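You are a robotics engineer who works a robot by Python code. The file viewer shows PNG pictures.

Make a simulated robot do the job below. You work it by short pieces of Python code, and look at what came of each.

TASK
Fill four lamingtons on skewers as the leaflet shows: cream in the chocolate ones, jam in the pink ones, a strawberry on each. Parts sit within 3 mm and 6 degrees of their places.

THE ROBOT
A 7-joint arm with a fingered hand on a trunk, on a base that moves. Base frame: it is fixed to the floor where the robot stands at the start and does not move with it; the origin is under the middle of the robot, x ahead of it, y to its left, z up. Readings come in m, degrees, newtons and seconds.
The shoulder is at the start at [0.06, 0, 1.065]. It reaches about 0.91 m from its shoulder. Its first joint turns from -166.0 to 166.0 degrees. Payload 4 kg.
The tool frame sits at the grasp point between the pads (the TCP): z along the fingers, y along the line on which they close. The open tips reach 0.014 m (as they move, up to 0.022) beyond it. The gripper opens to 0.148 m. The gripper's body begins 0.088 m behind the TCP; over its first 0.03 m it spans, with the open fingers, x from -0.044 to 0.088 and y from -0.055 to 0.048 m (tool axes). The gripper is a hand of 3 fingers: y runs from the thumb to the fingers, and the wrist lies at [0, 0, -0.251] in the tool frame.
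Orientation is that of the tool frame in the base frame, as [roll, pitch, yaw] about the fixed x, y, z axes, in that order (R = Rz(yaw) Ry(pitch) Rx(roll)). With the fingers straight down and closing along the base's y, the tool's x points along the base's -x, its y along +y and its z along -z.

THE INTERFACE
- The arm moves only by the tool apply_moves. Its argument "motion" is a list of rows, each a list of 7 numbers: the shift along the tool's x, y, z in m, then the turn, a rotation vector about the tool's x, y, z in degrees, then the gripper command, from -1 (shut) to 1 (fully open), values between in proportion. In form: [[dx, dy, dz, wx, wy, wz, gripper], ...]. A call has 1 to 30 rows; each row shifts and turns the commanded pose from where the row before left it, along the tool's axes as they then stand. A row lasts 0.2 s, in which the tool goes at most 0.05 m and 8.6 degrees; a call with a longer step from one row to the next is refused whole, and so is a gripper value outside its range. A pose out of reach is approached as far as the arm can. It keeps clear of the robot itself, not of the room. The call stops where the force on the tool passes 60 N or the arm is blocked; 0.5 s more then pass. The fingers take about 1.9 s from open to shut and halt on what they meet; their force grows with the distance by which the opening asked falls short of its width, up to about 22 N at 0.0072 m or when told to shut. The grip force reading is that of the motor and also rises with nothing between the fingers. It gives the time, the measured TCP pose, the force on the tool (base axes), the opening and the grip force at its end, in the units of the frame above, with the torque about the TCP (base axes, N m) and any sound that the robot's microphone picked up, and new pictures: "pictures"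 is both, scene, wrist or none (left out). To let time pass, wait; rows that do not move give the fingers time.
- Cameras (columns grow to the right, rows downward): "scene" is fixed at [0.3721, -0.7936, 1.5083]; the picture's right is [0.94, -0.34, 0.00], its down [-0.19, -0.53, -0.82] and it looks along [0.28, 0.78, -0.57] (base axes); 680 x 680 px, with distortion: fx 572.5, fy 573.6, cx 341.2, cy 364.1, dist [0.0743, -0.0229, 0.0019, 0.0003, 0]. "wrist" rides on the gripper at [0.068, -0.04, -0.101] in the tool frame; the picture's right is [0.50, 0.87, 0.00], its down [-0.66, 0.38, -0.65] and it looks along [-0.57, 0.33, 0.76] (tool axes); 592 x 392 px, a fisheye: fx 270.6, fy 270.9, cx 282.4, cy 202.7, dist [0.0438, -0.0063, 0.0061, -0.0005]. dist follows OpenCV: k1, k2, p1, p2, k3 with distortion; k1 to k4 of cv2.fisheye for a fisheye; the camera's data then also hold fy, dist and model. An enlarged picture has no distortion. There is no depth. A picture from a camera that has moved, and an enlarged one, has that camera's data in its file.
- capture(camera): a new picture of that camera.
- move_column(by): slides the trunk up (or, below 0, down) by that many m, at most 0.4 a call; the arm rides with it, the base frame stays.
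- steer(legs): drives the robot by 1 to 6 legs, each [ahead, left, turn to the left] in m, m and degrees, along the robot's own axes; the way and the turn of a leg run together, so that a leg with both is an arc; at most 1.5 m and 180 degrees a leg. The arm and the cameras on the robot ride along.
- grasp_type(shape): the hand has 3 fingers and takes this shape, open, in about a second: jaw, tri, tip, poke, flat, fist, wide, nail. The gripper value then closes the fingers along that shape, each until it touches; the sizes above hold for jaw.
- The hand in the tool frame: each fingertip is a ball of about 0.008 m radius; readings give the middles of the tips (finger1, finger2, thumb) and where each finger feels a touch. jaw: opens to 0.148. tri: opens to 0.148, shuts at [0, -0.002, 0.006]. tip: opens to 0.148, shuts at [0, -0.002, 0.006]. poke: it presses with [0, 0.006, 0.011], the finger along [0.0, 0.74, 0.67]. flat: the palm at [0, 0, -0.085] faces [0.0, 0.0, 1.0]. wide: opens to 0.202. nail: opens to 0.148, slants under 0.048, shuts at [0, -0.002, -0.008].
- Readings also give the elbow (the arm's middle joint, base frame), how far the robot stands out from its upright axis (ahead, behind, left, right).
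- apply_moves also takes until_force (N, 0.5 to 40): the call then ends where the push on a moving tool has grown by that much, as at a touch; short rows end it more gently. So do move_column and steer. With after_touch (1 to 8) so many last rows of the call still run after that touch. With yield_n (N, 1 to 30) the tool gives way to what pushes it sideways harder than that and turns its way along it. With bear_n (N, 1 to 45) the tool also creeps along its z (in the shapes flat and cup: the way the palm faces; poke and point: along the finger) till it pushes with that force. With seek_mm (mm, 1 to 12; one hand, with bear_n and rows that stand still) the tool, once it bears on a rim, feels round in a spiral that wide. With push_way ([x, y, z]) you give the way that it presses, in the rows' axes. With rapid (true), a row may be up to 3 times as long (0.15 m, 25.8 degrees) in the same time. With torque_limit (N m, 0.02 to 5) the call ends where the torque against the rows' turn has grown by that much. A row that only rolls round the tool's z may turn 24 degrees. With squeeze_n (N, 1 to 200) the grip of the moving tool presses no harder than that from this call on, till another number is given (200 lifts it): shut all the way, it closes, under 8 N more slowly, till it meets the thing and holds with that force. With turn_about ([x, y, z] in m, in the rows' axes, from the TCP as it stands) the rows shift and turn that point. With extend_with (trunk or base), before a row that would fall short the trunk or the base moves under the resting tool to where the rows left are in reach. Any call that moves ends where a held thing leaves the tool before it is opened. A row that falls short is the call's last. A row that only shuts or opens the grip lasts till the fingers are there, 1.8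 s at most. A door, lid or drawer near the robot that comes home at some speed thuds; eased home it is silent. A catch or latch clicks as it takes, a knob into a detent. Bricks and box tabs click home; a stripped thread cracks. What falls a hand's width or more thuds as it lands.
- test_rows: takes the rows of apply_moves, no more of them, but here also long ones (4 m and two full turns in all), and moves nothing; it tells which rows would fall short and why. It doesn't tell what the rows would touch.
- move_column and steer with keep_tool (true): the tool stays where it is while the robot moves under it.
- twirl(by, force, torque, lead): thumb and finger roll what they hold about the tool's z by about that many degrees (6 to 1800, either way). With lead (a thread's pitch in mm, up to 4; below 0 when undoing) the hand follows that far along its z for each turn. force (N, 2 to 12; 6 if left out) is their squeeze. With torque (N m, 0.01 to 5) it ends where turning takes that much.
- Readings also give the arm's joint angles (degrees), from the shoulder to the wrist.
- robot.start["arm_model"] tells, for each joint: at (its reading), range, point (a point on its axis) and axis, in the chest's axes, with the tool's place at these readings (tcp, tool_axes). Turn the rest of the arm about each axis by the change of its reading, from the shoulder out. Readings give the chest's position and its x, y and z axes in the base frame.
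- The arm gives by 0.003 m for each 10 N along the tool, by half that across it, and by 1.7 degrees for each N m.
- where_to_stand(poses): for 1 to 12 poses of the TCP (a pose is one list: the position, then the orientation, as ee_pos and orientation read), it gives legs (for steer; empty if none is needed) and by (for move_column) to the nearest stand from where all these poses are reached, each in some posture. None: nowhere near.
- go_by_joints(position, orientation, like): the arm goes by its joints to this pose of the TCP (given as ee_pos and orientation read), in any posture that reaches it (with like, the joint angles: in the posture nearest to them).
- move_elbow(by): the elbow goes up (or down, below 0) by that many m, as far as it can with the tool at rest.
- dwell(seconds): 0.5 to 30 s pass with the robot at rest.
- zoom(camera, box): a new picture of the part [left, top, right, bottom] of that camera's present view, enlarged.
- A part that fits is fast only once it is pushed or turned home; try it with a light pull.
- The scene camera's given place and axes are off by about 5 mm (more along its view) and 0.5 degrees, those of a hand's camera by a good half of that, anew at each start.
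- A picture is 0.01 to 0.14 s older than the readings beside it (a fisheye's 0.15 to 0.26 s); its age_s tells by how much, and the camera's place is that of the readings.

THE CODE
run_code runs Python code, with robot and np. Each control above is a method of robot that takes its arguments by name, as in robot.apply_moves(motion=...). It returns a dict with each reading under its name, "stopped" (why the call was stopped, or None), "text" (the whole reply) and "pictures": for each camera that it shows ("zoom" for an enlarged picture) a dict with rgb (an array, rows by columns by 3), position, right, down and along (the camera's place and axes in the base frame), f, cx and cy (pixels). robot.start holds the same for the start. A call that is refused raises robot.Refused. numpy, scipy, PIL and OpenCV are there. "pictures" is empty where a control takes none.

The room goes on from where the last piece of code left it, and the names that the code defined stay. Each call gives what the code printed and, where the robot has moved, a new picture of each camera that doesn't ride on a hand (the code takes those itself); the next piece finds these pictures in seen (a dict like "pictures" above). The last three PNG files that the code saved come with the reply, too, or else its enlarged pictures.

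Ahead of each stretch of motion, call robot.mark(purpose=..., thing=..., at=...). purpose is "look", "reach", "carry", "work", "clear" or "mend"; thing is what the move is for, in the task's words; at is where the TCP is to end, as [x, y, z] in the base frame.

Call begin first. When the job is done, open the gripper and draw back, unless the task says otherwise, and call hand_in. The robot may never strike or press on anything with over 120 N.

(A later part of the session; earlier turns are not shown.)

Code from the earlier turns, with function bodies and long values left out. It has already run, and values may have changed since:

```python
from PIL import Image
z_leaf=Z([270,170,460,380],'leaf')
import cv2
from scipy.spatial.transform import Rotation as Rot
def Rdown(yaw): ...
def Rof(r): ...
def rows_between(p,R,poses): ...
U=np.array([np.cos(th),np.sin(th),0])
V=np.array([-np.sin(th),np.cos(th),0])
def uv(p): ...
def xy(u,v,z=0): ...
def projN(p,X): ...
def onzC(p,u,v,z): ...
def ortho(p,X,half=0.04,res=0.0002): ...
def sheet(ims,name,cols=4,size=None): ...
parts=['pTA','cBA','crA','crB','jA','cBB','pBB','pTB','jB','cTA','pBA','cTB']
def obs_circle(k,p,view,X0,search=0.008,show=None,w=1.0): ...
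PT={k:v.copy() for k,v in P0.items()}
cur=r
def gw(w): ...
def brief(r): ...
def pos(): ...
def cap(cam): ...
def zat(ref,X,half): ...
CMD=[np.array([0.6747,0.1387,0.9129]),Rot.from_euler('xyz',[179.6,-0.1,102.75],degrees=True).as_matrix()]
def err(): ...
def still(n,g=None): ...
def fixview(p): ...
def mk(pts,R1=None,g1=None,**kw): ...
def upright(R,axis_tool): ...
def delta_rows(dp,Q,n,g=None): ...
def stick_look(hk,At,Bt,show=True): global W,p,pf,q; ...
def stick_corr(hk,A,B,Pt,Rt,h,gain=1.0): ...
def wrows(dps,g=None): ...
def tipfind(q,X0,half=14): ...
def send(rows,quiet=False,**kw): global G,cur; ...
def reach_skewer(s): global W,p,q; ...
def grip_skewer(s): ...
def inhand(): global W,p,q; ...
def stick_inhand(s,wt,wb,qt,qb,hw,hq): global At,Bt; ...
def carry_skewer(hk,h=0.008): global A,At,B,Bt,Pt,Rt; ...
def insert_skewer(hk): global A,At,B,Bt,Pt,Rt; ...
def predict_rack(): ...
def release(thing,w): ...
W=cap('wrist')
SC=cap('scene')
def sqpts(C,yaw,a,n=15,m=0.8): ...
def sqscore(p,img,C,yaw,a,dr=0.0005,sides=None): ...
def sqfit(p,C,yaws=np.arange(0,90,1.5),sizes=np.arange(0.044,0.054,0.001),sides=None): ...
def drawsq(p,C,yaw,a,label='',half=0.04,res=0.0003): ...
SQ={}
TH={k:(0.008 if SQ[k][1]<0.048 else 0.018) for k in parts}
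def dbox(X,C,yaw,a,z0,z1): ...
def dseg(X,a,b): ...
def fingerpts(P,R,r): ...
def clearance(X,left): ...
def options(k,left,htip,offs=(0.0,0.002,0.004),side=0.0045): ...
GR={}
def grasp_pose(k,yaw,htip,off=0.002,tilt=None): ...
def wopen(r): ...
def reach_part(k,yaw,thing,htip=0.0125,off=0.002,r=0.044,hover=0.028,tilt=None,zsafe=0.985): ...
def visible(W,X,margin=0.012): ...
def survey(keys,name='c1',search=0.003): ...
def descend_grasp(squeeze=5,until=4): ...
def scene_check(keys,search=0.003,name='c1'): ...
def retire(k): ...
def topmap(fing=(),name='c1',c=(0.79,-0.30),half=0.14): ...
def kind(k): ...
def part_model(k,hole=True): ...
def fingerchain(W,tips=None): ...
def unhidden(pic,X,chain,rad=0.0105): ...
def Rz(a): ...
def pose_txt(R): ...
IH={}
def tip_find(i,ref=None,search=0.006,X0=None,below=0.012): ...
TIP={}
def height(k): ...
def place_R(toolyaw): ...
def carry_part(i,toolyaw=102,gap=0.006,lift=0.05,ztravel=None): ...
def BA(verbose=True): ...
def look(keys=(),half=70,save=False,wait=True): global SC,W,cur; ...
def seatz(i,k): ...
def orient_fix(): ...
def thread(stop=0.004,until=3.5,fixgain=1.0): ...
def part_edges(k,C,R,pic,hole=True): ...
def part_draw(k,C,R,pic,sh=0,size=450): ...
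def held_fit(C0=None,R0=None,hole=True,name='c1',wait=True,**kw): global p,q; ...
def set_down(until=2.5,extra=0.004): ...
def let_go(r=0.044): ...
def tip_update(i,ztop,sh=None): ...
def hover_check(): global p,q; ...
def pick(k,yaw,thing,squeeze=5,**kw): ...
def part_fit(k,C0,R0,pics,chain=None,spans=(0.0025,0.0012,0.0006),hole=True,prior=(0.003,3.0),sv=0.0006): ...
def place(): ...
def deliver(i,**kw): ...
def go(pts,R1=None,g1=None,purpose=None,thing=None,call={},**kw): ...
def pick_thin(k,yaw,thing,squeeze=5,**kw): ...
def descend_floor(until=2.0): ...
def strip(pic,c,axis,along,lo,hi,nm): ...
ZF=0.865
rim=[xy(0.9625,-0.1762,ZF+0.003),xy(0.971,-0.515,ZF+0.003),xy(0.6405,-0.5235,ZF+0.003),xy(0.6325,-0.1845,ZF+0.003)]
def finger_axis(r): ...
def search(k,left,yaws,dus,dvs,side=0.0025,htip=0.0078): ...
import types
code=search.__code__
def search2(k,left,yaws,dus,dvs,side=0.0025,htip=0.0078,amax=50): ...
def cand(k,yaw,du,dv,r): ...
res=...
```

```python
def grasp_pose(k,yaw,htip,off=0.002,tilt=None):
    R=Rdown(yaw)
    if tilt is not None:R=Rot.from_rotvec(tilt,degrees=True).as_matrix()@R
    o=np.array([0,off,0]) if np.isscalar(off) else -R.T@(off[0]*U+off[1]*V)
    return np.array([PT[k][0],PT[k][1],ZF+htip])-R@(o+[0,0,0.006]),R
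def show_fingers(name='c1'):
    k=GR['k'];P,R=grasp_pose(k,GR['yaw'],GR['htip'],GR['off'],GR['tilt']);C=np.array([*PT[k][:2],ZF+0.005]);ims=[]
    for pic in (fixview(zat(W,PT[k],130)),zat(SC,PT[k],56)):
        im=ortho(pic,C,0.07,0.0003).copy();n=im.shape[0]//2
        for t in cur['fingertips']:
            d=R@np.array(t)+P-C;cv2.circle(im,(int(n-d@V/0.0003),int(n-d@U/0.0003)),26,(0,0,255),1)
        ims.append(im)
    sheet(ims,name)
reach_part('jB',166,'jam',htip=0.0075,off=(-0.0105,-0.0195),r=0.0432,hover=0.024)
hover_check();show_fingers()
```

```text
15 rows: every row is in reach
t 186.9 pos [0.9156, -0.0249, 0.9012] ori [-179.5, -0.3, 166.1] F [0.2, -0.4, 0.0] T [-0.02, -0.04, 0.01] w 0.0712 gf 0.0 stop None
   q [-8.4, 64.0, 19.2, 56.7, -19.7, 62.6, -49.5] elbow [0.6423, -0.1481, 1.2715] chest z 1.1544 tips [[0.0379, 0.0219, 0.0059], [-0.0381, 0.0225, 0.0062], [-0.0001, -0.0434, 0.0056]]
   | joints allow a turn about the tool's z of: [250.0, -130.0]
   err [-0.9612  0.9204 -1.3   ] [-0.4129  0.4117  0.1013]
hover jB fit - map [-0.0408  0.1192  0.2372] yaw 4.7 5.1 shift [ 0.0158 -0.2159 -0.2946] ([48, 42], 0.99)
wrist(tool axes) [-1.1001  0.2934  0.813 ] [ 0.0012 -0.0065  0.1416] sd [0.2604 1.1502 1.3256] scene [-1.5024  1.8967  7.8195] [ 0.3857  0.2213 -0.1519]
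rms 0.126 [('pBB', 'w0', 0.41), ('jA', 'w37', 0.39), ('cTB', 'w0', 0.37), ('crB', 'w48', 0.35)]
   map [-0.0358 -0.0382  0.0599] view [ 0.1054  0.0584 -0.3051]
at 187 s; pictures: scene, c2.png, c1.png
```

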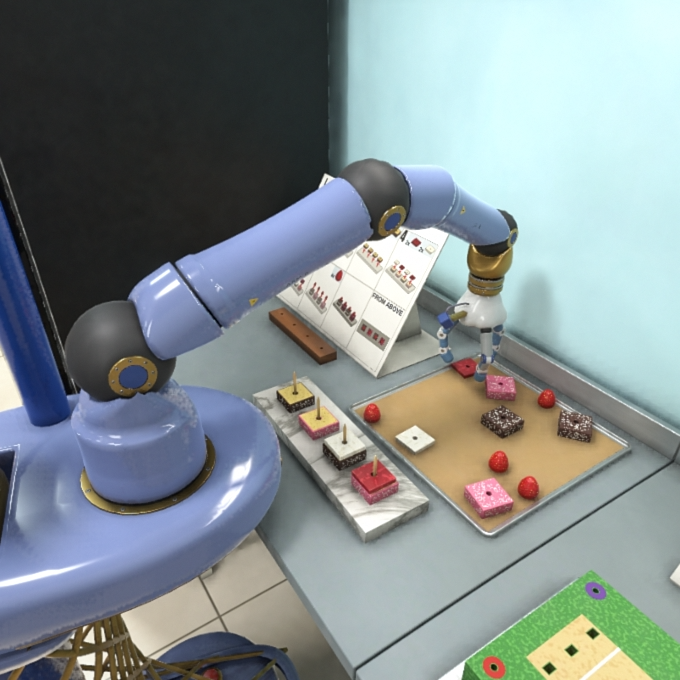

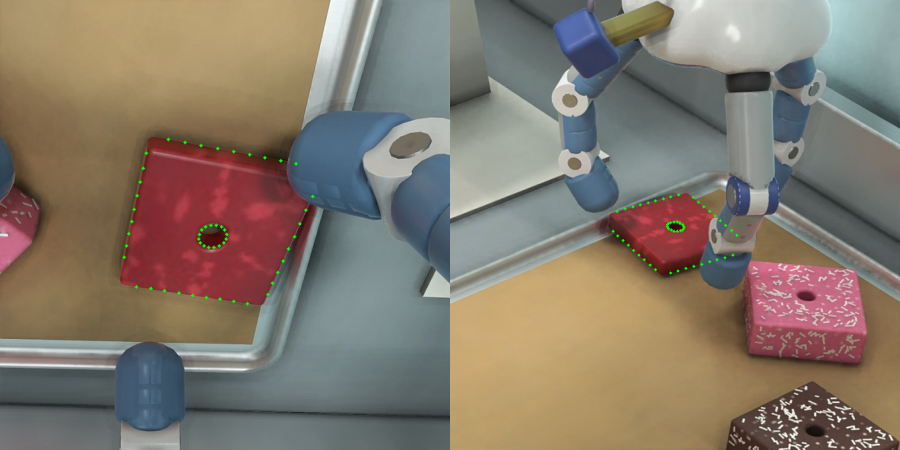

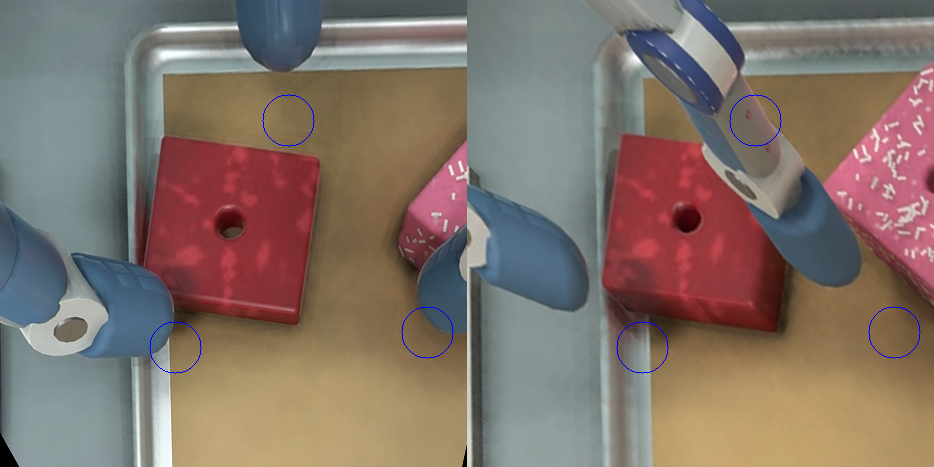

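```python
ok=descend_floor();print(ok)
if ok:
    send(still(1,-1),squeeze_n=5)
look(wait=False);p=zat(W,PT['jB'],100);q=zat(SC,PT['jB'],56);sheet([p['rgb'],q['rgb']],'c1',size=592)
```

```text
down by [  0.423   -1.3678 -22.1292]
t 189.7 pos [0.9168, -0.0255, 0.88] ori [-179.6, -0.3, 166.1] F [-0.4, 0.2, 1.0] T [0.02, -0.03, 0.04] w 0.0711 gf 0.0 stop stopped in row 9: the force on the tool changed by as much as was asked; the commanded pose now lies on the row's line, as far along as the tool got
   q [-8.4, 65.7, 18.8, 57.0, -20.0, 60.5, -49.4] elbow [0.6483, -0.1457, 1.2633] chest z 1.1544 tips [[0.0379, 0.0219, 0.0059], [-0.0373, 0.0222, 0.0059], [-0.0001, -0.0434, 0.0056]]
   | touch: [-, [-0.0365, 0.0224, 0.0145], -]
   | joints allow a turn about the tool's z of: [250.0, -130.0]
   | stopped in row 9: the force on the tool changed by as much as was asked; the commanded pose now lies on the row's line, as far along as the tool got
   err [0.1522 1.3661 0.    ] [-0.3159  0.3876  0.101 ]
went 21.499999999999964 of 22.1291928218057
True
t 193.2 pos [0.9149, -0.0269, 0.8792] ori [-179.6, -0.4, 166.1] F [-0.7, -0.8, 0.2] T [0.0, -0.04, 0.03] w 0.0283 gf 4.4 stop None
   q [-8.3, 65.8, 18.8, 56.9, -20.0, 60.6, -49.5] elbow [0.6445, -0.1471, 1.2629] chest z 1.1544 tips [[0.0308, 0.0168, 0.0063], [-0.0311, 0.0165, 0.0057], [0.0003, -0.0077, 0.0057]]
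   | mean force: [-0.07, -0.38, 1.11]
   | touch: [[0.0236, 0.0183, 0.0063], [-0.0251, 0.0158, 0.0075], [0.0019, -0.003, 0.0055]]
   | joints allow a turn about the tool's z of: [250.0, -130.0]
   err [-1.7478 -0.0339 -0.8   ] [-0.2918  0.4846  0.1014]
at 193 s; pictures: scene, c1.png
```

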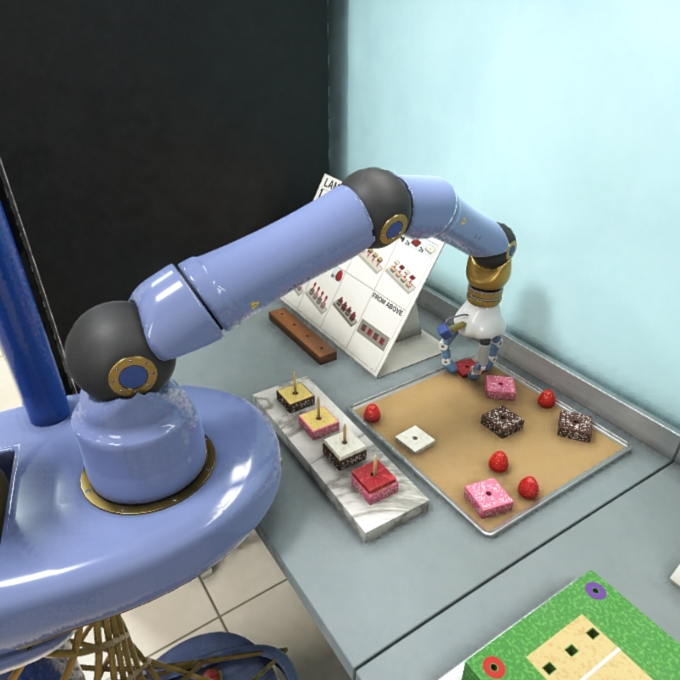

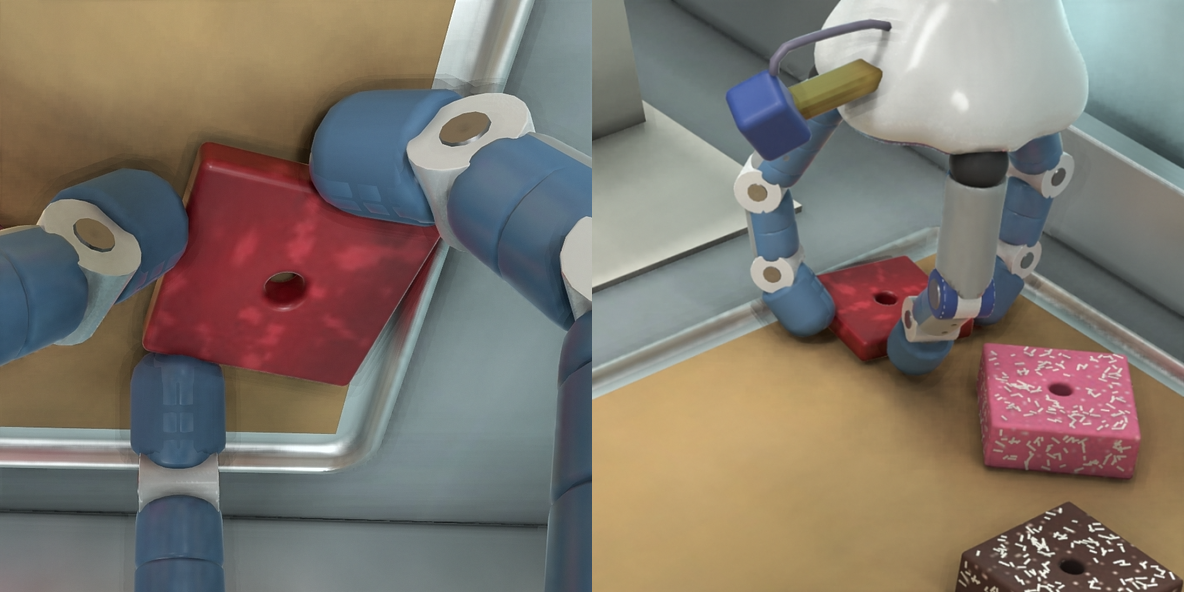

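```python
Cg=onzC(p,284,289,0.874)
C_,R_=held_fit(Cg,Rz(SQ['jB'][0]-3),wait=False,spans=(0.004,0.002,0.001,0.0006))
for ty in (90,270):
    R=place_R(ty);tgt=TIP[2]+[0,0,0.014]-R@IH['C'];low=tgt-[0,0,0.052]
    mid=Rot.from_matrix(CMD[1])*Rot.from_rotvec(0.5*Rot.from_matrix(CMD[1].T@R).as_rotvec())
    rows=rows_between(CMD[0],CMD[1],[(CMD[0]+[0,0,0.09],CMD[1],-1),((CMD[0]+tgt)/2+[0,0,0.05],mid.as_matrix(),-1),(tgt,R,-1),(low,R,-1)])
    print(Rot.from_matrix(R).as_euler('xyz',degrees=True),np.linalg.norm(tgt[:2]-[0.3304,-0.2063]),robot.test_rows(motion=rows)['text'].split('\n')[0])
```

```text
held jB [ 0.9218 -0.0034  0.8734] yaw -11.1 tilt (-0.1, 0.5) in hand [-0.166  23.9877  6.1212] view shift [ 0.6429 -0.2528  0.2319] ([36, 31], 0.97)
[179.9294  -0.5588  87.2224] 0.2624973531635759 every row is in reach
[179.9294  -0.5588 -92.7776] 0.3052070371447554 every row is in reach
at 193 s; pictures: scene, c1.png
```

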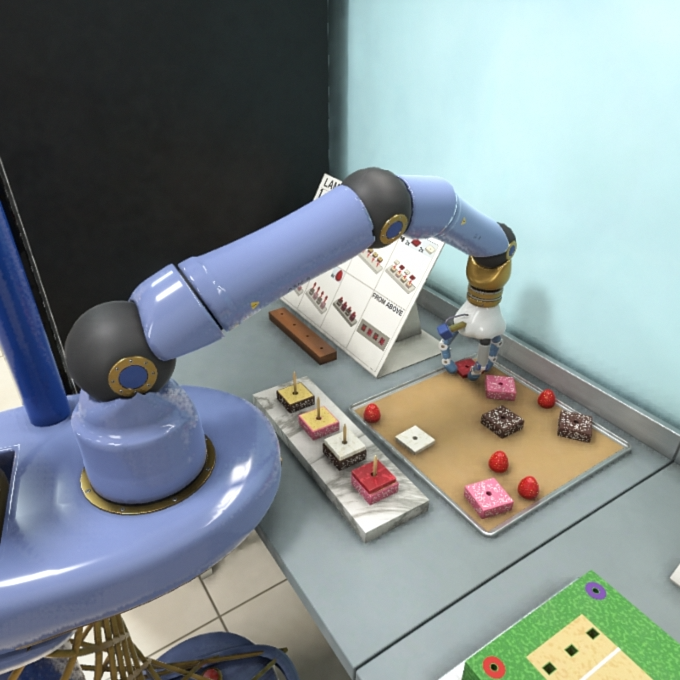

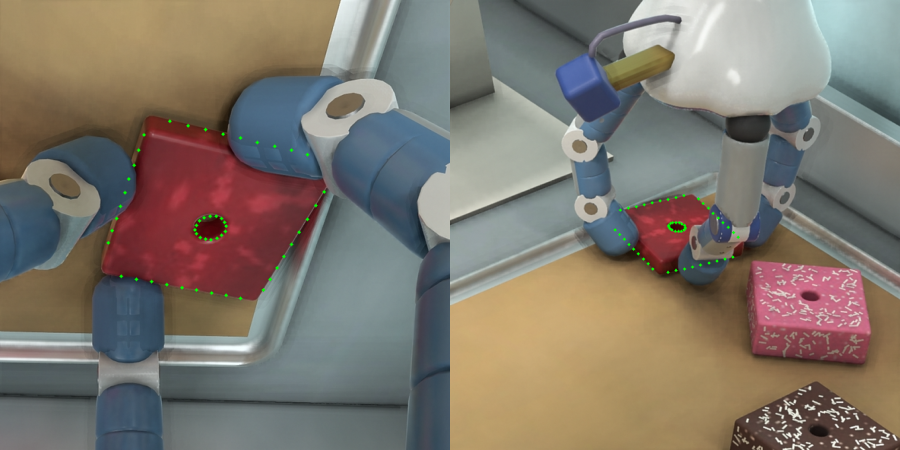

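```python
T,im=tip_find(2);print((T-TIP[2])*1e3);Image.fromarray(im).save('c3.png')
carry_part(2,toolyaw=270)
```

```text
[-0.8587 -2.1325  0.2797]
19 rows: every row is in reach
t 194.4 pos [0.9154, -0.0254, 0.9257] ori [-179.7, -0.2, 167.5] F [-0.1, -0.8, -0.2] T [0.0, -0.02, 0.01] w 0.0155 gf 0.0 stop stopped in row 5: the held thing left the tool; the commanded pose is now the measured one
   q [-8.0, 60.9, 19.6, 58.0, -19.2, 64.1, -50.9] elbow [0.6368, -0.1488, 1.2935] chest z 1.1546 tips [[0.024, 0.013, 0.0058], [-0.0237, 0.0133, 0.0061], [0.0001, -0.0037, 0.0062]]
   | joints allow a turn about the tool's z of: [250.0, -130.0]
   | stopped in row 5: the held thing left the tool; the commanded pose is now the measured one
   err [0. 0. 0.] [0. 0. 0.]
Traceback (most recent call last):
  File "code83", line 3, in <module>
    carry_part(2,toolyaw=270)
    ~~~~~~~~~~^^^^^^^^^^^^^^^
  File "code56", line 14, in carry_part
    go([a,b,tgt],R,None,'carry',GR['thing'],blend=[0.07,0.025],slow0=(0.012,0.05),slow1=(0.005,0.04),rot=(0.03,0.03),vmax=0.2)
    ~~^^^^^^^^^^^^^^^^^^^^^^^^^^^^^^^^^^^^^^^^^^^^^^^^^^^^^^^^^^^^^^^^^^^^^^^^^^^^^^^^^^^^^^^^^^^^^^^^^^^^^^^^^^^^^^^^^^^^^^^^
  File "code71", line 8, in go
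    if r['stopped']:raise RuntimeError(r['stopped'])
                    ^^^^^^^^^^^^^^^^^^^^^^^^^^^^^^^^
RuntimeError: stopped in row 5: the held thing left the tool; the commanded pose is now the measured one
at 195 s; pictures: scene, c3.png
```

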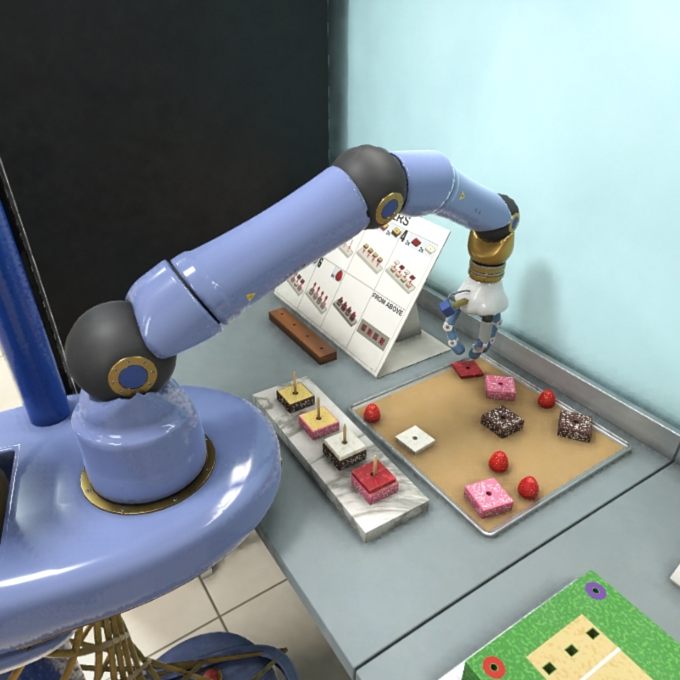

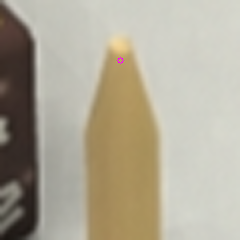

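```python
look();p=zat(W,PT['jB'],90);q=zat(SC,PT['jB'],56);sheet([p['rgb'],q['rgb']],'c1',size=592);brief(cur)
```

```text
t 195.7 pos [0.9142, -0.0256, 0.9253] ori [-179.7, -0.1, 167.4] F [-0.5, -0.4, 0.3] T [0.0, -0.01, 0.03] w 0.0003 gf 0.0 stop None
   q [-8.0, 61.0, 19.6, 58.1, -19.2, 64.0, -50.8] elbow [0.6368, -0.1488, 1.2935] chest z 1.1559 tips [[0.008, 0.0051, 0.0074], [-0.0102, 0.0062, 0.0072], [0.0001, -0.0055, 0.0058]]
   | mean force: [0.12, -0.07, -0.21]
at 196 s; pictures: scene, c1.png
```

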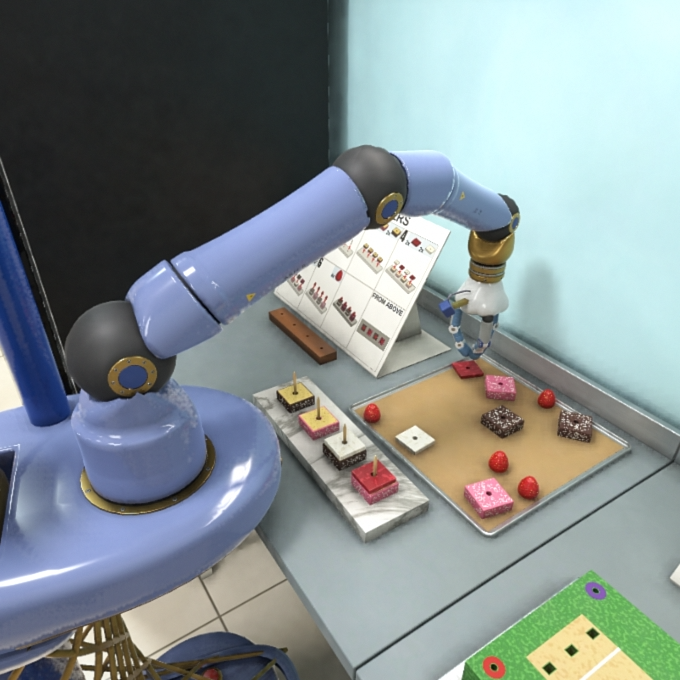

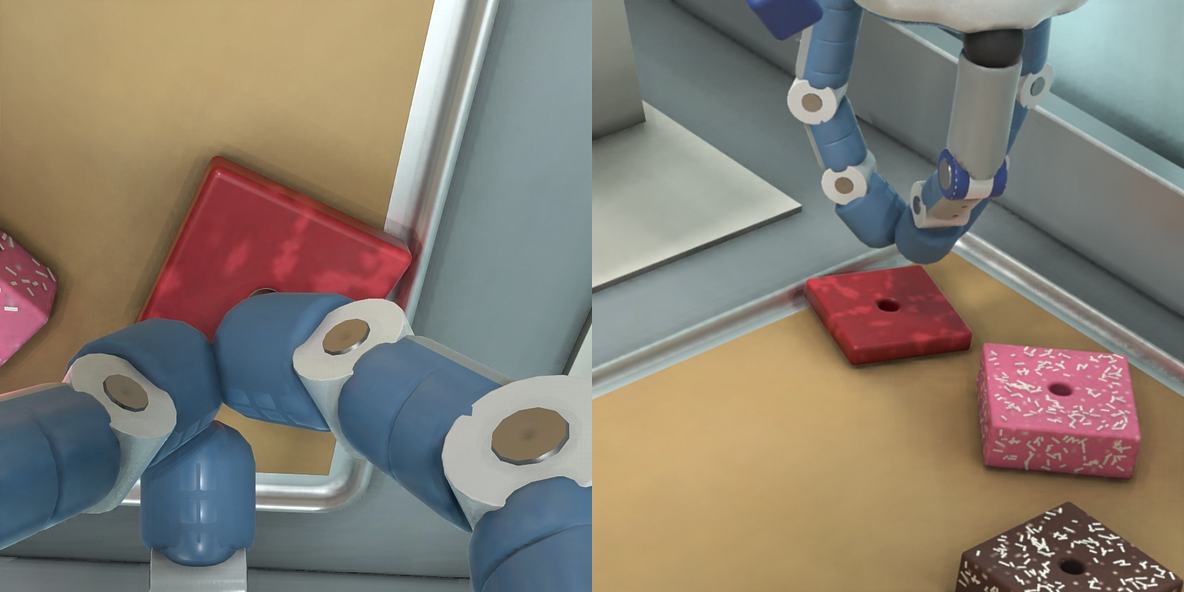

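```python
retire('jB');Cg=onzC(q,(887-592)*680/592,305*680/592,0.8738);y,a_=sqfit(q,Cg);print(Cg,y,a_)
C,R,sh,info=part_fit('jB',Cg,Rz(y),[p,q],fingerchain(W),prior=(0.002,2.0));print(C,uv(C),pose_txt(R),sh*1e3,info)
PT['jB']=np.array([*onzC(q,*projN(q,C),0.8738)[:2],0.8738]);SQ['jB'][0]=np.degrees(np.arctan2(R[1,0],R[0,0]));print(PT['jB'],uv(PT['jB']),SQ['jB'])
obs_circle('jB',q,'s',PT['jB'],0.001)
sheet([part_draw('jB',C,R,x,sh) for x in (p,q)],'c2')
res=search2('jB',['pTB'],np.arange(125,245,2.5),np.arange(-0.014,0.0141,0.001),np.arange(-0.018,0.0061,0.001),side=0.003,amax=43)
for y in np.arange(125,245,2.5):
    for x in [x for x in res if x[2]==y and x[0]>-1][:2]:print([np.round(v,1).tolist() if not isinstance(v,str) else v for v in x])
b_=res[0];topmap([cand('jB',b_[2],b_[3]*1e-3,b_[4]*1e-3,b_[5]*1e-3)],c=(0.89,-0.23),half=0.085)
```

```text
[ 0.9196 -0.0083  0.8738] 82.58831094048062 0.045949828496514813
[ 0.9202 -0.0081  0.8736] [ 0.8957 -0.2109] yaw -19.0 tilt (0.6, -0.3) [-0.0441  0.2356  0.2006] ([25, 52], 0.97)
[ 0.92   -0.0083  0.8738] [ 0.8955 -0.2111] [np.float64(83.01442906815235), 0.047]
[4.6, 'rim', 162.5, -10, -18, 41.0, [36.0, 36.0, 10.0], [20.8, 15.0, 18.3], [41.0, 19.0, 11.0]]
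[4.2, 'rim', 162.5, -11, -18, 41.5, [34.0, 37.0, 10.0], [22.1, 15.0, 17.4], [41.0, 19.0, 11.0]]
[5.4, 'rim', 165.0, -10, -18, 41.0, [34.0, 36.0, 10.0], [22.9, 16.7, 18.8], [38.0, 22.0, 8.0]]
[5.3, 'pTB', 165.0, -9, -18, 41.0, [36.0, 35.0, 11.0], [21.6, 16.6, 19.6], [38.0, 22.0, 8.0]]
[4.3, 'pTB', 167.5, -10, -17, 42.0, [33.0, 38.0, 11.0], [23.0, 19.7, 18.8], [36.0, 24.0, 6.0]]
[4.2, 'rim', 167.5, -12, -18, 44.0, [31.0, 39.0, 10.0], [20.5, 18.7, 17.4], [36.0, 24.0, 6.0]]
[3.1, 'rim', 170.0, -14, -18, 47.0, [28.0, 42.0, 8.0], [16.8, 20.9, 16.0], [33.0, 27.0, 3.0]]
[3.0, 'pTB', 170.0, -11, -16, 44.5, [30.0, 40.0, 12.0], [21.1, 22.6, 17.9], [33.0, 27.0, 3.0]]
[1.5, 'pTB', 172.5, -13, -16, 47.5, [27.0, 43.0, 11.0], [17.8, 22.0, 16.6], [31.0, 29.0, 1.0]]
[1.5, 'rim', 172.5, -12, -15, 47.0, [28.0, 42.0, 12.0], [19.5, 21.0, 17.2], [31.0, 29.0, 1.0]]
[-0.1, 'pTB', 175.0, -14, -15, 50.5, [25.0, 46.0, 12.0], [16.4, 18.2, 15.8], [28.0, 32.0, 2.0]]
[-0.1, 'pTB', 175.0, -10, -12, 47.0, [28.0, 42.0, 16.0], [22.0, 15.9, 18.7], [28.0, 32.0, 2.0]]
at 196 s; pictures: c2.png, c1.png
```

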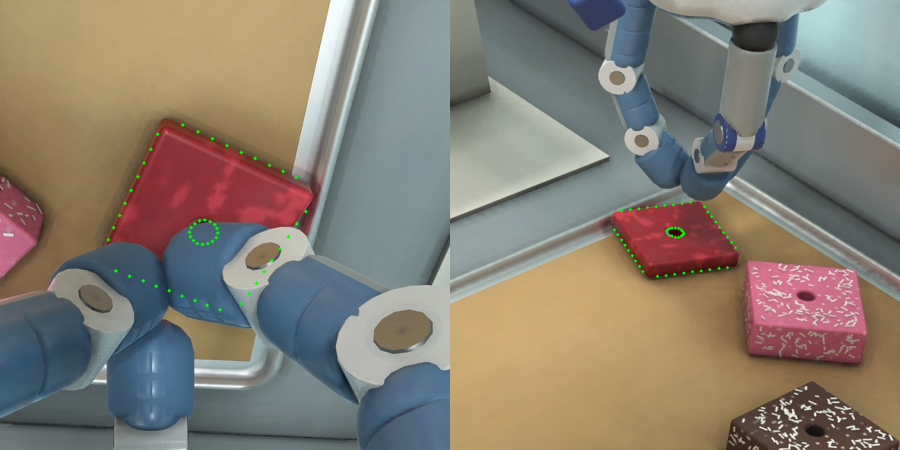

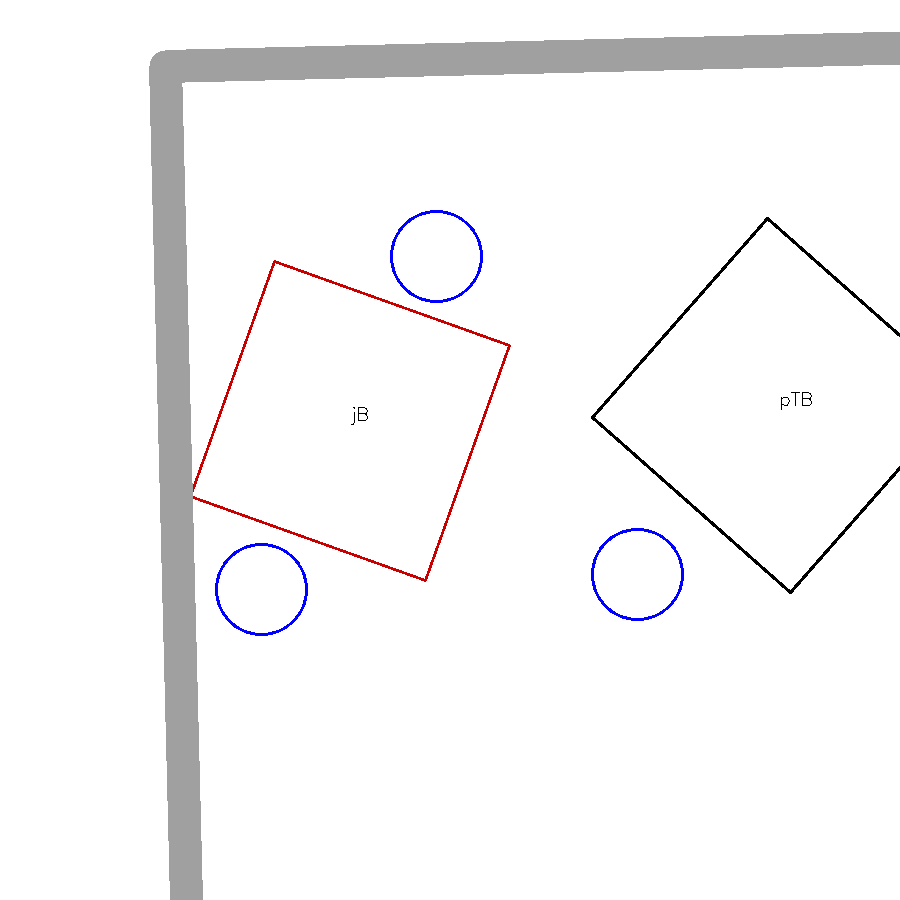

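```python
res=search2('jB',['pTB'],np.arange(158,176,1.0),np.arange(-0.012,0.0011,0.001),np.arange(-0.016,-0.001,0.001),side=0.0025,amax=43)
for rmin in (14,16,18,20,22):
  for am in (35,38,41):
    x=[x for x in res if x[6][2]>=rmin and x[8].max()<=am]
    if x:print(rmin,am,[np.round(v,1).tolist() if not isinstance(v,str) else v for v in x[0]])
```

```text
14 35 [4.1, 'pTB', 168.0, -8, -15, 40.5, [34.0, 36.0, 14.0], [20.8, 21.9, 19.9], [35.0, 25.0, 5.0]]
14 38 [4.2, 'rim', 167.0, -8, -15, 40.0, [35.0, 36.0, 14.0], [20.0, 21.3, 19.6], [36.0, 24.0, 6.0]]
14 41 [4.2, 'rim', 167.0, -8, -15, 40.0, [35.0, 36.0, 14.0], [20.0, 21.3, 19.6], [36.0, 24.0, 6.0]]
16 35 [3.2, 'pTB', 169.0, -6, -13, 40.0, [35.0, 35.0, 16.0], [18.2, 22.4, 21.1], [34.0, 26.0, 4.0]]
16 38 [3.2, 'pTB', 169.0, -6, -13, 40.0, [35.0, 35.0, 16.0], [18.2, 22.4, 21.1], [34.0, 26.0, 4.0]]
16 41 [3.2, 'pTB', 169.0, -6, -13, 40.0, [35.0, 35.0, 16.0], [18.2, 22.4, 21.1], [34.0, 26.0, 4.0]]
18 35 [2.4, 'rim', 170.0, -5, -11, 39.5, [35.0, 35.0, 18.0], [16.5, 19.7, 21.6], [33.0, 27.0, 3.0]]
18 38 [2.4, 'rim', 170.0, -5, -11, 39.5, [35.0, 35.0, 18.0], [16.5, 19.7, 21.6], [33.0, 27.0, 3.0]]
18 41 [2.4, 'rim', 170.0, -5, -11, 39.5, [35.0, 35.0, 18.0], [16.5, 19.7, 21.6], [33.0, 27.0, 3.0]]
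20 35 [1.6, 'rim', 171.0, -4, -10, 40.0, [36.0, 35.0, 20.0], [15.4, 18.1, 22.4], [32.0, 28.0, 2.0]]
20 38 [1.6, 'rim', 171.0, -4, -10, 40.0, [36.0, 35.0, 20.0], [15.4, 18.1, 22.4], [32.0, 28.0, 2.0]]
20 41 [1.6, 'rim', 171.0, -4, -10, 40.0, [36.0, 35.0, 20.0], [15.4, 18.1, 22.4], [32.0, 28.0, 2.0]]
22 35 [0.9, 'rim', 173.0, -3, -8, 39.5, [35.0, 35.0, 22.0], [14.5, 14.6, 23.4], [30.0, 30.0, 0.0]]
22 38 [0.9, 'rim', 173.0, -3, -8, 39.5, [35.0, 35.0, 22.0], [14.5, 14.6, 23.4], [30.0, 30.0, 0.0]]
22 41 [0.9, 'rim', 173.0, -3, -8, 39.5, [35.0, 35.0, 22.0], [14.5, 14.6, 23.4], [30.0, 30.0, 0.0]]
at 196 s; pictures: none, as the robot has not moved
```

```python
off=(-0.0053,-0.0115);P,R=grasp_pose('jB',170,0.0075,off);GR.update(k='jB',P=P,R=R,yaw=170,htip=0.0075,off=off,tilt=None)
CMD[1]=Rot.from_rotvec([0.25,-0.35,-0.1],degrees=True).as_matrix()@Rof(cur) if False else CMD[1]
go([P+[0,0,0.035],P+[0,0,0.02]],R,gw(wopen(0.0398)),'mend','jam',blend=0.01,grip=(0,0.004))
hover_check();show_fingers()
```

```text
6 rows: every row is in reach
t 197.4 pos [0.916, -0.0215, 0.8996] ori [-179.9, -0.2, 169.5] F [0.4, -1.1, -0.4] T [0.01, 0.0, 0.0] w 0.0546 gf 0.0 stop None
   q [-8.5, 64.1, 19.6, 56.7, -19.9, 62.2, -52.6] elbow [0.6439, -0.1459, 1.2697] chest z 1.1559 tips [[0.0309, 0.0176, 0.0062], [-0.0315, 0.0179, 0.0065], [-0.0005, -0.0371, 0.0063]]
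   | joints allow a turn about the tool's z of: [250.0, -130.0]
   err [-1.3735 -0.8379  1.1   ] [-0.0628  0.2146 -0.4998]
hover jB fit - map [ 0.1369  0.2772 -0.0411] yaw 82.7 83.0 shift [-0.014  -0.0434 -0.0948] ([49, 41], 0.93)
wrist(tool axes) [-1.0797  0.2649  0.7974] [-0.0091 -0.0018  0.1492] sd [0.2604 1.1489 1.3243] scene [-1.4722  2.0757  7.8506] [ 0.3979  0.2187 -0.1556]
rms 0.126 [('pBB', 'w0', 0.4), ('jA', 'w37', 0.38), ('cTB', 'w0', 0.36), ('crB', 'w48', 0.34)]
   map [-0.044  -0.1784  0.033 ] view [0. 0. 0.]
at 198 s; pictures: scene, c2.png, c1.png
```

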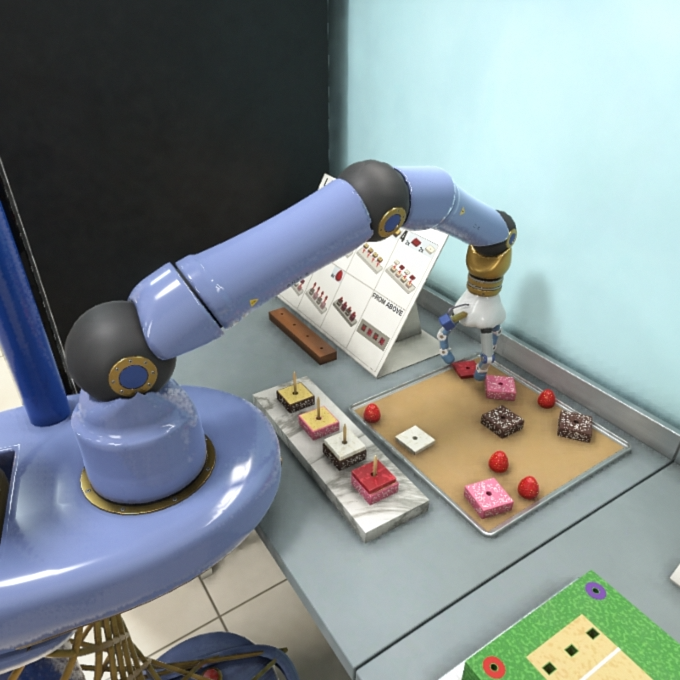

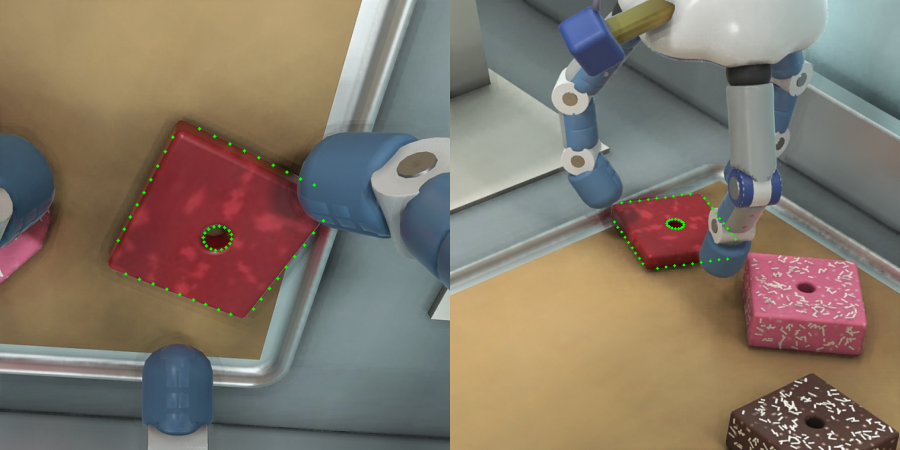

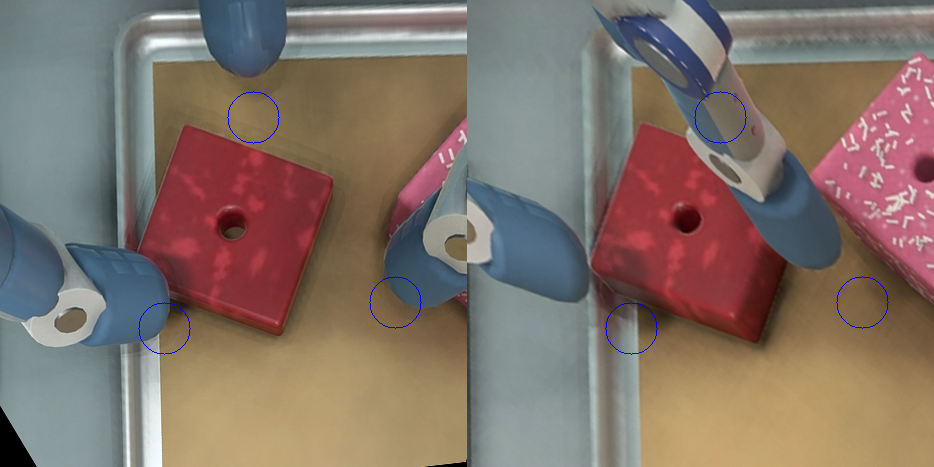

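```python
print(cur['fingertips'],cur['grip_width'])
ok=descend_floor(until=2.5);print(ok)
if ok:
    send(still(1,-1),squeeze_n=5,bear_n=3)
    held_fit(PT['jB'],Rz(SQ['jB'][0]),wait=False,spans=(0.004,0.002,0.001,0.0006))
```

```text
[[0.034, 0.0204, 0.0063], [-0.0347, 0.0202, 0.0058], [-0.0001, -0.0403, 0.0062]] 0.0621
down by [  0.8968   0.5793 -20.8739]
t 199.8 pos [0.9171, -0.0204, 0.8785] ori [-179.9, -0.2, 169.5] F [0.0, -0.3, 0.6] T [0.01, 0.01, 0.0] w 0.0628 gf 0.1 stop stopped in row 7: the force on the tool changed by as much as was asked; the commanded pose now lies on the row's line, as far along as the tool got
   q [-8.8, 66.2, 19.2, 56.1, -20.2, 60.7, -52.5] elbow [0.6472, -0.1434, 1.2599] chest z 1.1559 tips [[0.034, 0.0204, 0.0063], [-0.0347, 0.0202, 0.0058], [-0.0001, -0.0403, 0.0062]]
   | touch: [[0.0334, 0.0218, 0.0153], [-0.0361, 0.0195, 0.0149], -]
   | joints allow a turn about the tool's z of: [250.0, -130.0]
   | stopped in row 7: the force on the tool changed by as much as was asked; the commanded pose now lies on the row's line, as far along as the tool got
   err [-0.6895 -0.0239  0.    ] [-0.0628  0.2146 -0.4998]
went 20.600000000000062 of 20.873924575793733
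True
t 202.2 pos [0.9174, -0.02, 0.8791] ori [180.0, -0.1, 169.5] F [-0.3, -0.6, 3.0] T [0.02, 0.03, 0.03] w 0.0365 gf 4.8 stop None
   q [-8.8, 66.3, 19.2, 56.0, -20.1, 60.6, -52.5] elbow [0.6462, -0.1448, 1.2597] chest z 1.156 tips [[0.0284, 0.0157, 0.0056], [-0.0302, 0.016, 0.0063], [0.0003, -0.0172, 0.0051]]
   | touch: [[0.0234, 0.0158, 0.0077], [-0.0249, 0.0167, 0.0071], [-0.0003, -0.0107, 0.0054]]
   | joints allow a turn about the tool's z of: [250.0, -130.0]
   err [0. 0. 0.] [ 0.0178  0.0984 -0.5   ]
held jB [ 0.9213 -0.0073  0.8743] yaw -19.9 tilt (0.4, 0.3) in hand [-1.5958 13.137   4.6031] view shift [-0.2034 -0.1275 -0.3294] ([39, 32], 0.93)
at 202 s; pictures: scene, c1.png
```

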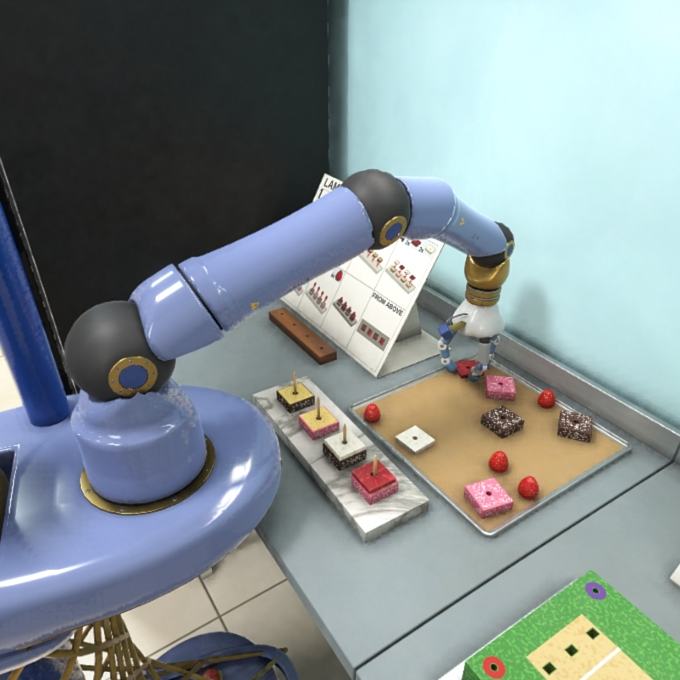

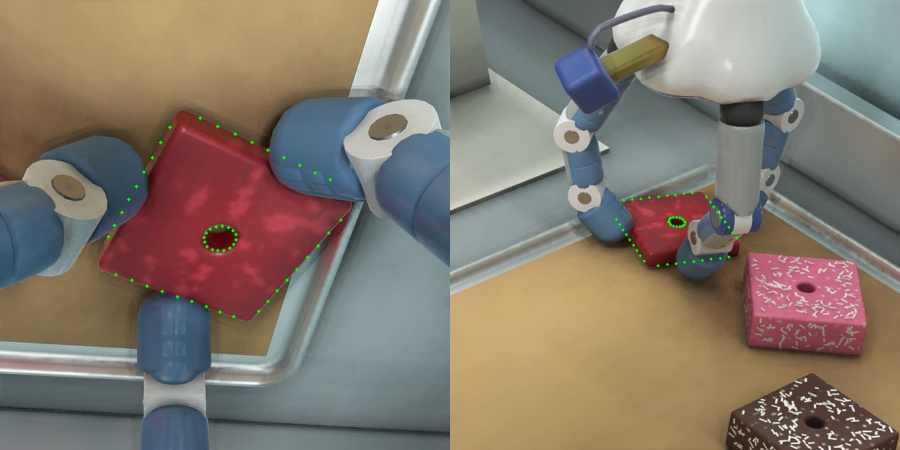

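```python
robot.mark(purpose='carry',thing='jam',at=list(map(float,pos()+[0,0,0.012])))
send(wrows([-V*0.0007+[0,0,0.002],-V*0.0007+[0,0,0.003],-V*0.0004+[0,0,0.004],[0,0,0.004]]))
held_fit();
```

```text
t 203.4 pos [0.9171, -0.0229, 0.8913] ori [-179.9, -0.2, 169.5] F [0.6, -0.5, 0.6] T [-0.03, -0.03, 0.01] w 0.036 gf 5.2 stop None
   q [-8.5, 65.0, 19.3, 56.4, -19.9, 61.6, -52.7] elbow [0.6461, -0.1472, 1.2674] chest z 1.1559 tips [[0.0279, 0.0175, 0.0064], [-0.0298, 0.0174, 0.0062], [0.0001, -0.016, 0.0046]]
   | touch: [[0.0228, 0.017, 0.0053], [-0.0237, 0.0172, 0.006], [0.0002, -0.0104, 0.0052]]
   | joints allow a turn about the tool's z of: [250.0, -130.0]
   err [-0.6973 -1.1444 -0.8   ] [-0.0628  0.2146 -0.4998]
held jB [ 0.9212 -0.0094  0.8863] yaw -19.7 tilt (0.2, 1.8) in hand [-1.4515 13.7148  4.8387] view shift [-0.1231 -0.0647 -0.1635] ([37, 32], 0.94)
at 204 s; pictures: scene, c1.png
```

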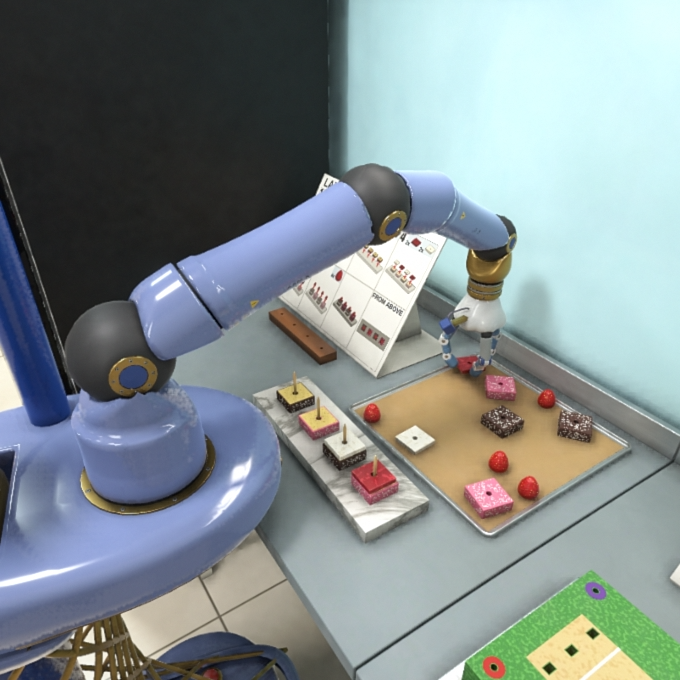

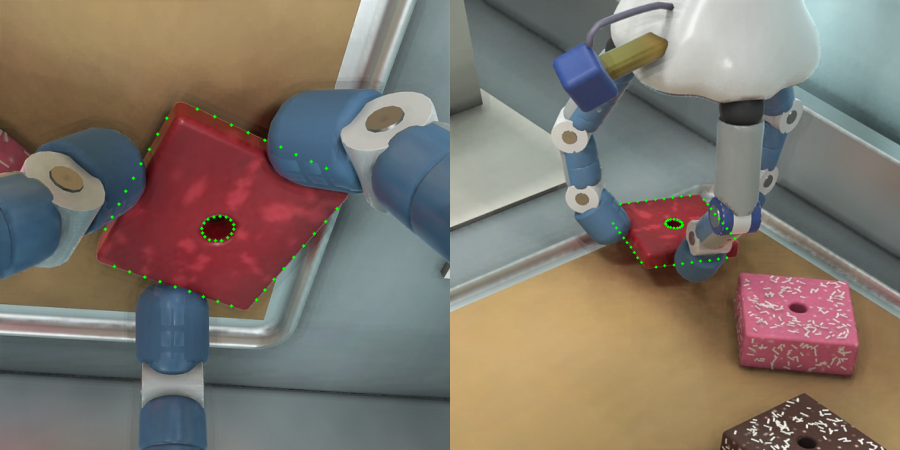

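```python
carry_part(2,toolyaw=275,lift=0.04)
```

```text
20 rows: every row is in reach
t 208.4 pos [0.6027, -0.0888, 0.9623] ori [178.2, -0.2, -81.1] F [0.6, -0.8, -0.1] T [0.0, -0.02, 0.02] w 0.0353 gf 5.2 stop None
   q [26.5, 21.0, 54.8, 136.9, -29.2, 36.0, -137.5] elbow [0.4688, -0.2408, 1.4631] chest z 1.1559 tips [[0.0279, 0.0175, 0.0064], [-0.0296, 0.0183, 0.006], [0.0001, -0.016, 0.0046]]
   | touch: [[0.0234, 0.0169, 0.0069], [-0.0235, 0.0182, 0.0074], [-0.0001, -0.0103, 0.0061]]
   | joints allow a turn about the tool's z of: [360.0, -70.0]
   err [-0.6879  1.249  -3.7709] [ 0.0554  0.1044 -0.3184]
held jB [ 0.589  -0.0904  0.9585] yaw -0.9 tilt (-1.8, -0.2) in hand [-1.3577 13.6644  4.7384] view shift [0.1508 0.0142 0.1192] ([36, 27], 0.95)
   hole - tip [-0.2194  0.4774  2.8693]
at 209 s; pictures: scene, c1.png
```

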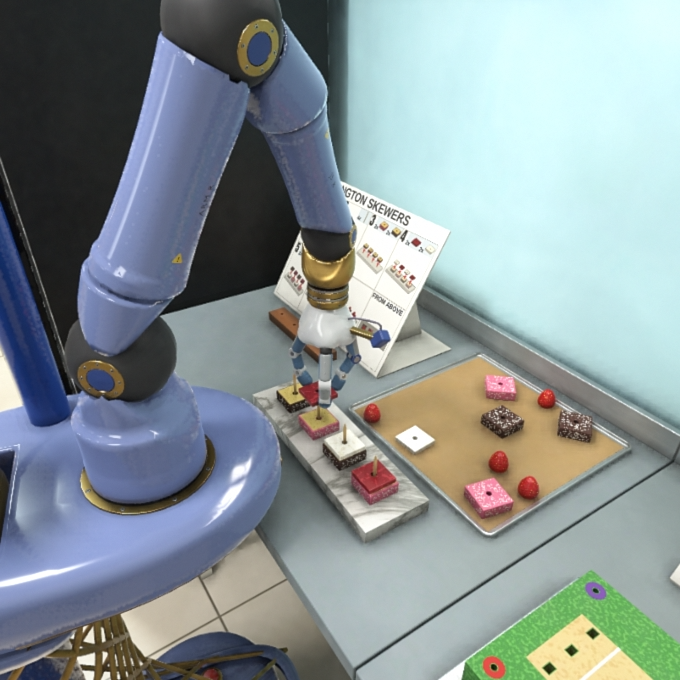

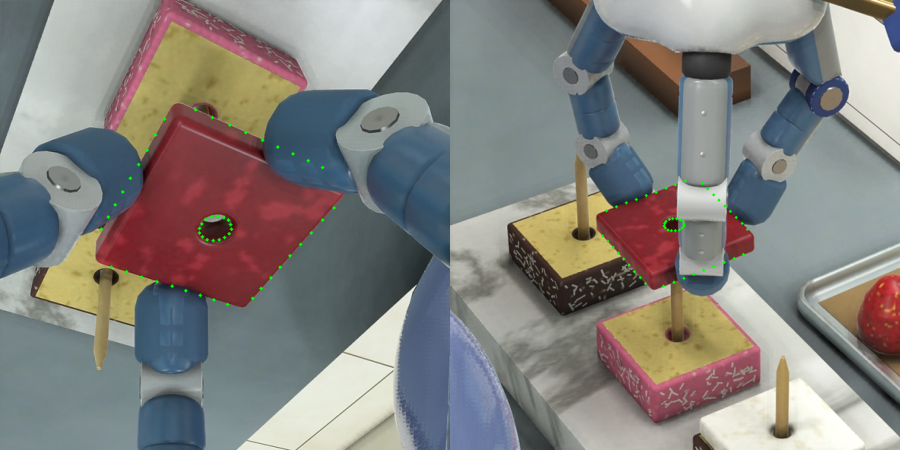

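```python
place()
```

```text
t 211.0 pos [0.6032, -0.0885, 0.9205] ori [176.8, -0.4, -80.2] F [0.6, 1.5, 0.3] T [0.01, -0.02, 0.0] w 0.0364 gf 5.0 stop None
   q [18.0, 28.4, 45.6, 136.8, -39.1, 31.9, -130.2] elbow [0.5115, -0.2386, 1.4381] chest z 1.1559 tips [[0.0279, 0.0158, 0.0061], [-0.0296, 0.0183, 0.006], [0.0001, -0.016, 0.0046]]
   | touch: [[0.0215, 0.0172, 0.0055], [-0.0247, 0.017, 0.0072], [-0.0007, -0.0105, 0.0057]]
   | joints allow a turn about the tool's z of: [360.0, -70.0]
   err [ 0.1774  1.202  -0.8516] [-0.1956 -0.3453 -0.3206]
held jB [ 0.5891 -0.0902  0.9162] yaw 0.4 tilt (0.4, 0.6) in hand [-1.1877 13.7369  4.8042] view shift [ 0.1683 -0.2191 -0.2539] ([20, 20], 1.0)
   middle - hole [0.2761 0.5138] over seat 4.6
set down: went 5.7 of 4.6 stopped in row 7:  [-0.2, 0.6, 0.2] ['touch: [[0.0234, 0.0169, 0.0062], [-0.0237, 0.0167, 0.0061], [0.0001, -0.0101, 0.0064]]']
held jB [ 0.5894 -0.0922  0.9117] yaw -0.2 tilt (0.4, -0.4) in hand [-0.2758 12.916   4.0403] view shift [-0.4173 -0.2225 -0.3707] ([35, 21], 0.96)
PLACED jB on 2 off [ 0.6084 -1.4361] height err 0.2 yaw -0.2 tilt (0.4, -0.4)
   stick inliers 1.0 1.0 dia 4.95 5.09
tip 2 [ 0.226  -1.0014]
at 215 s; pictures: scene, c1.png, c3.png
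```

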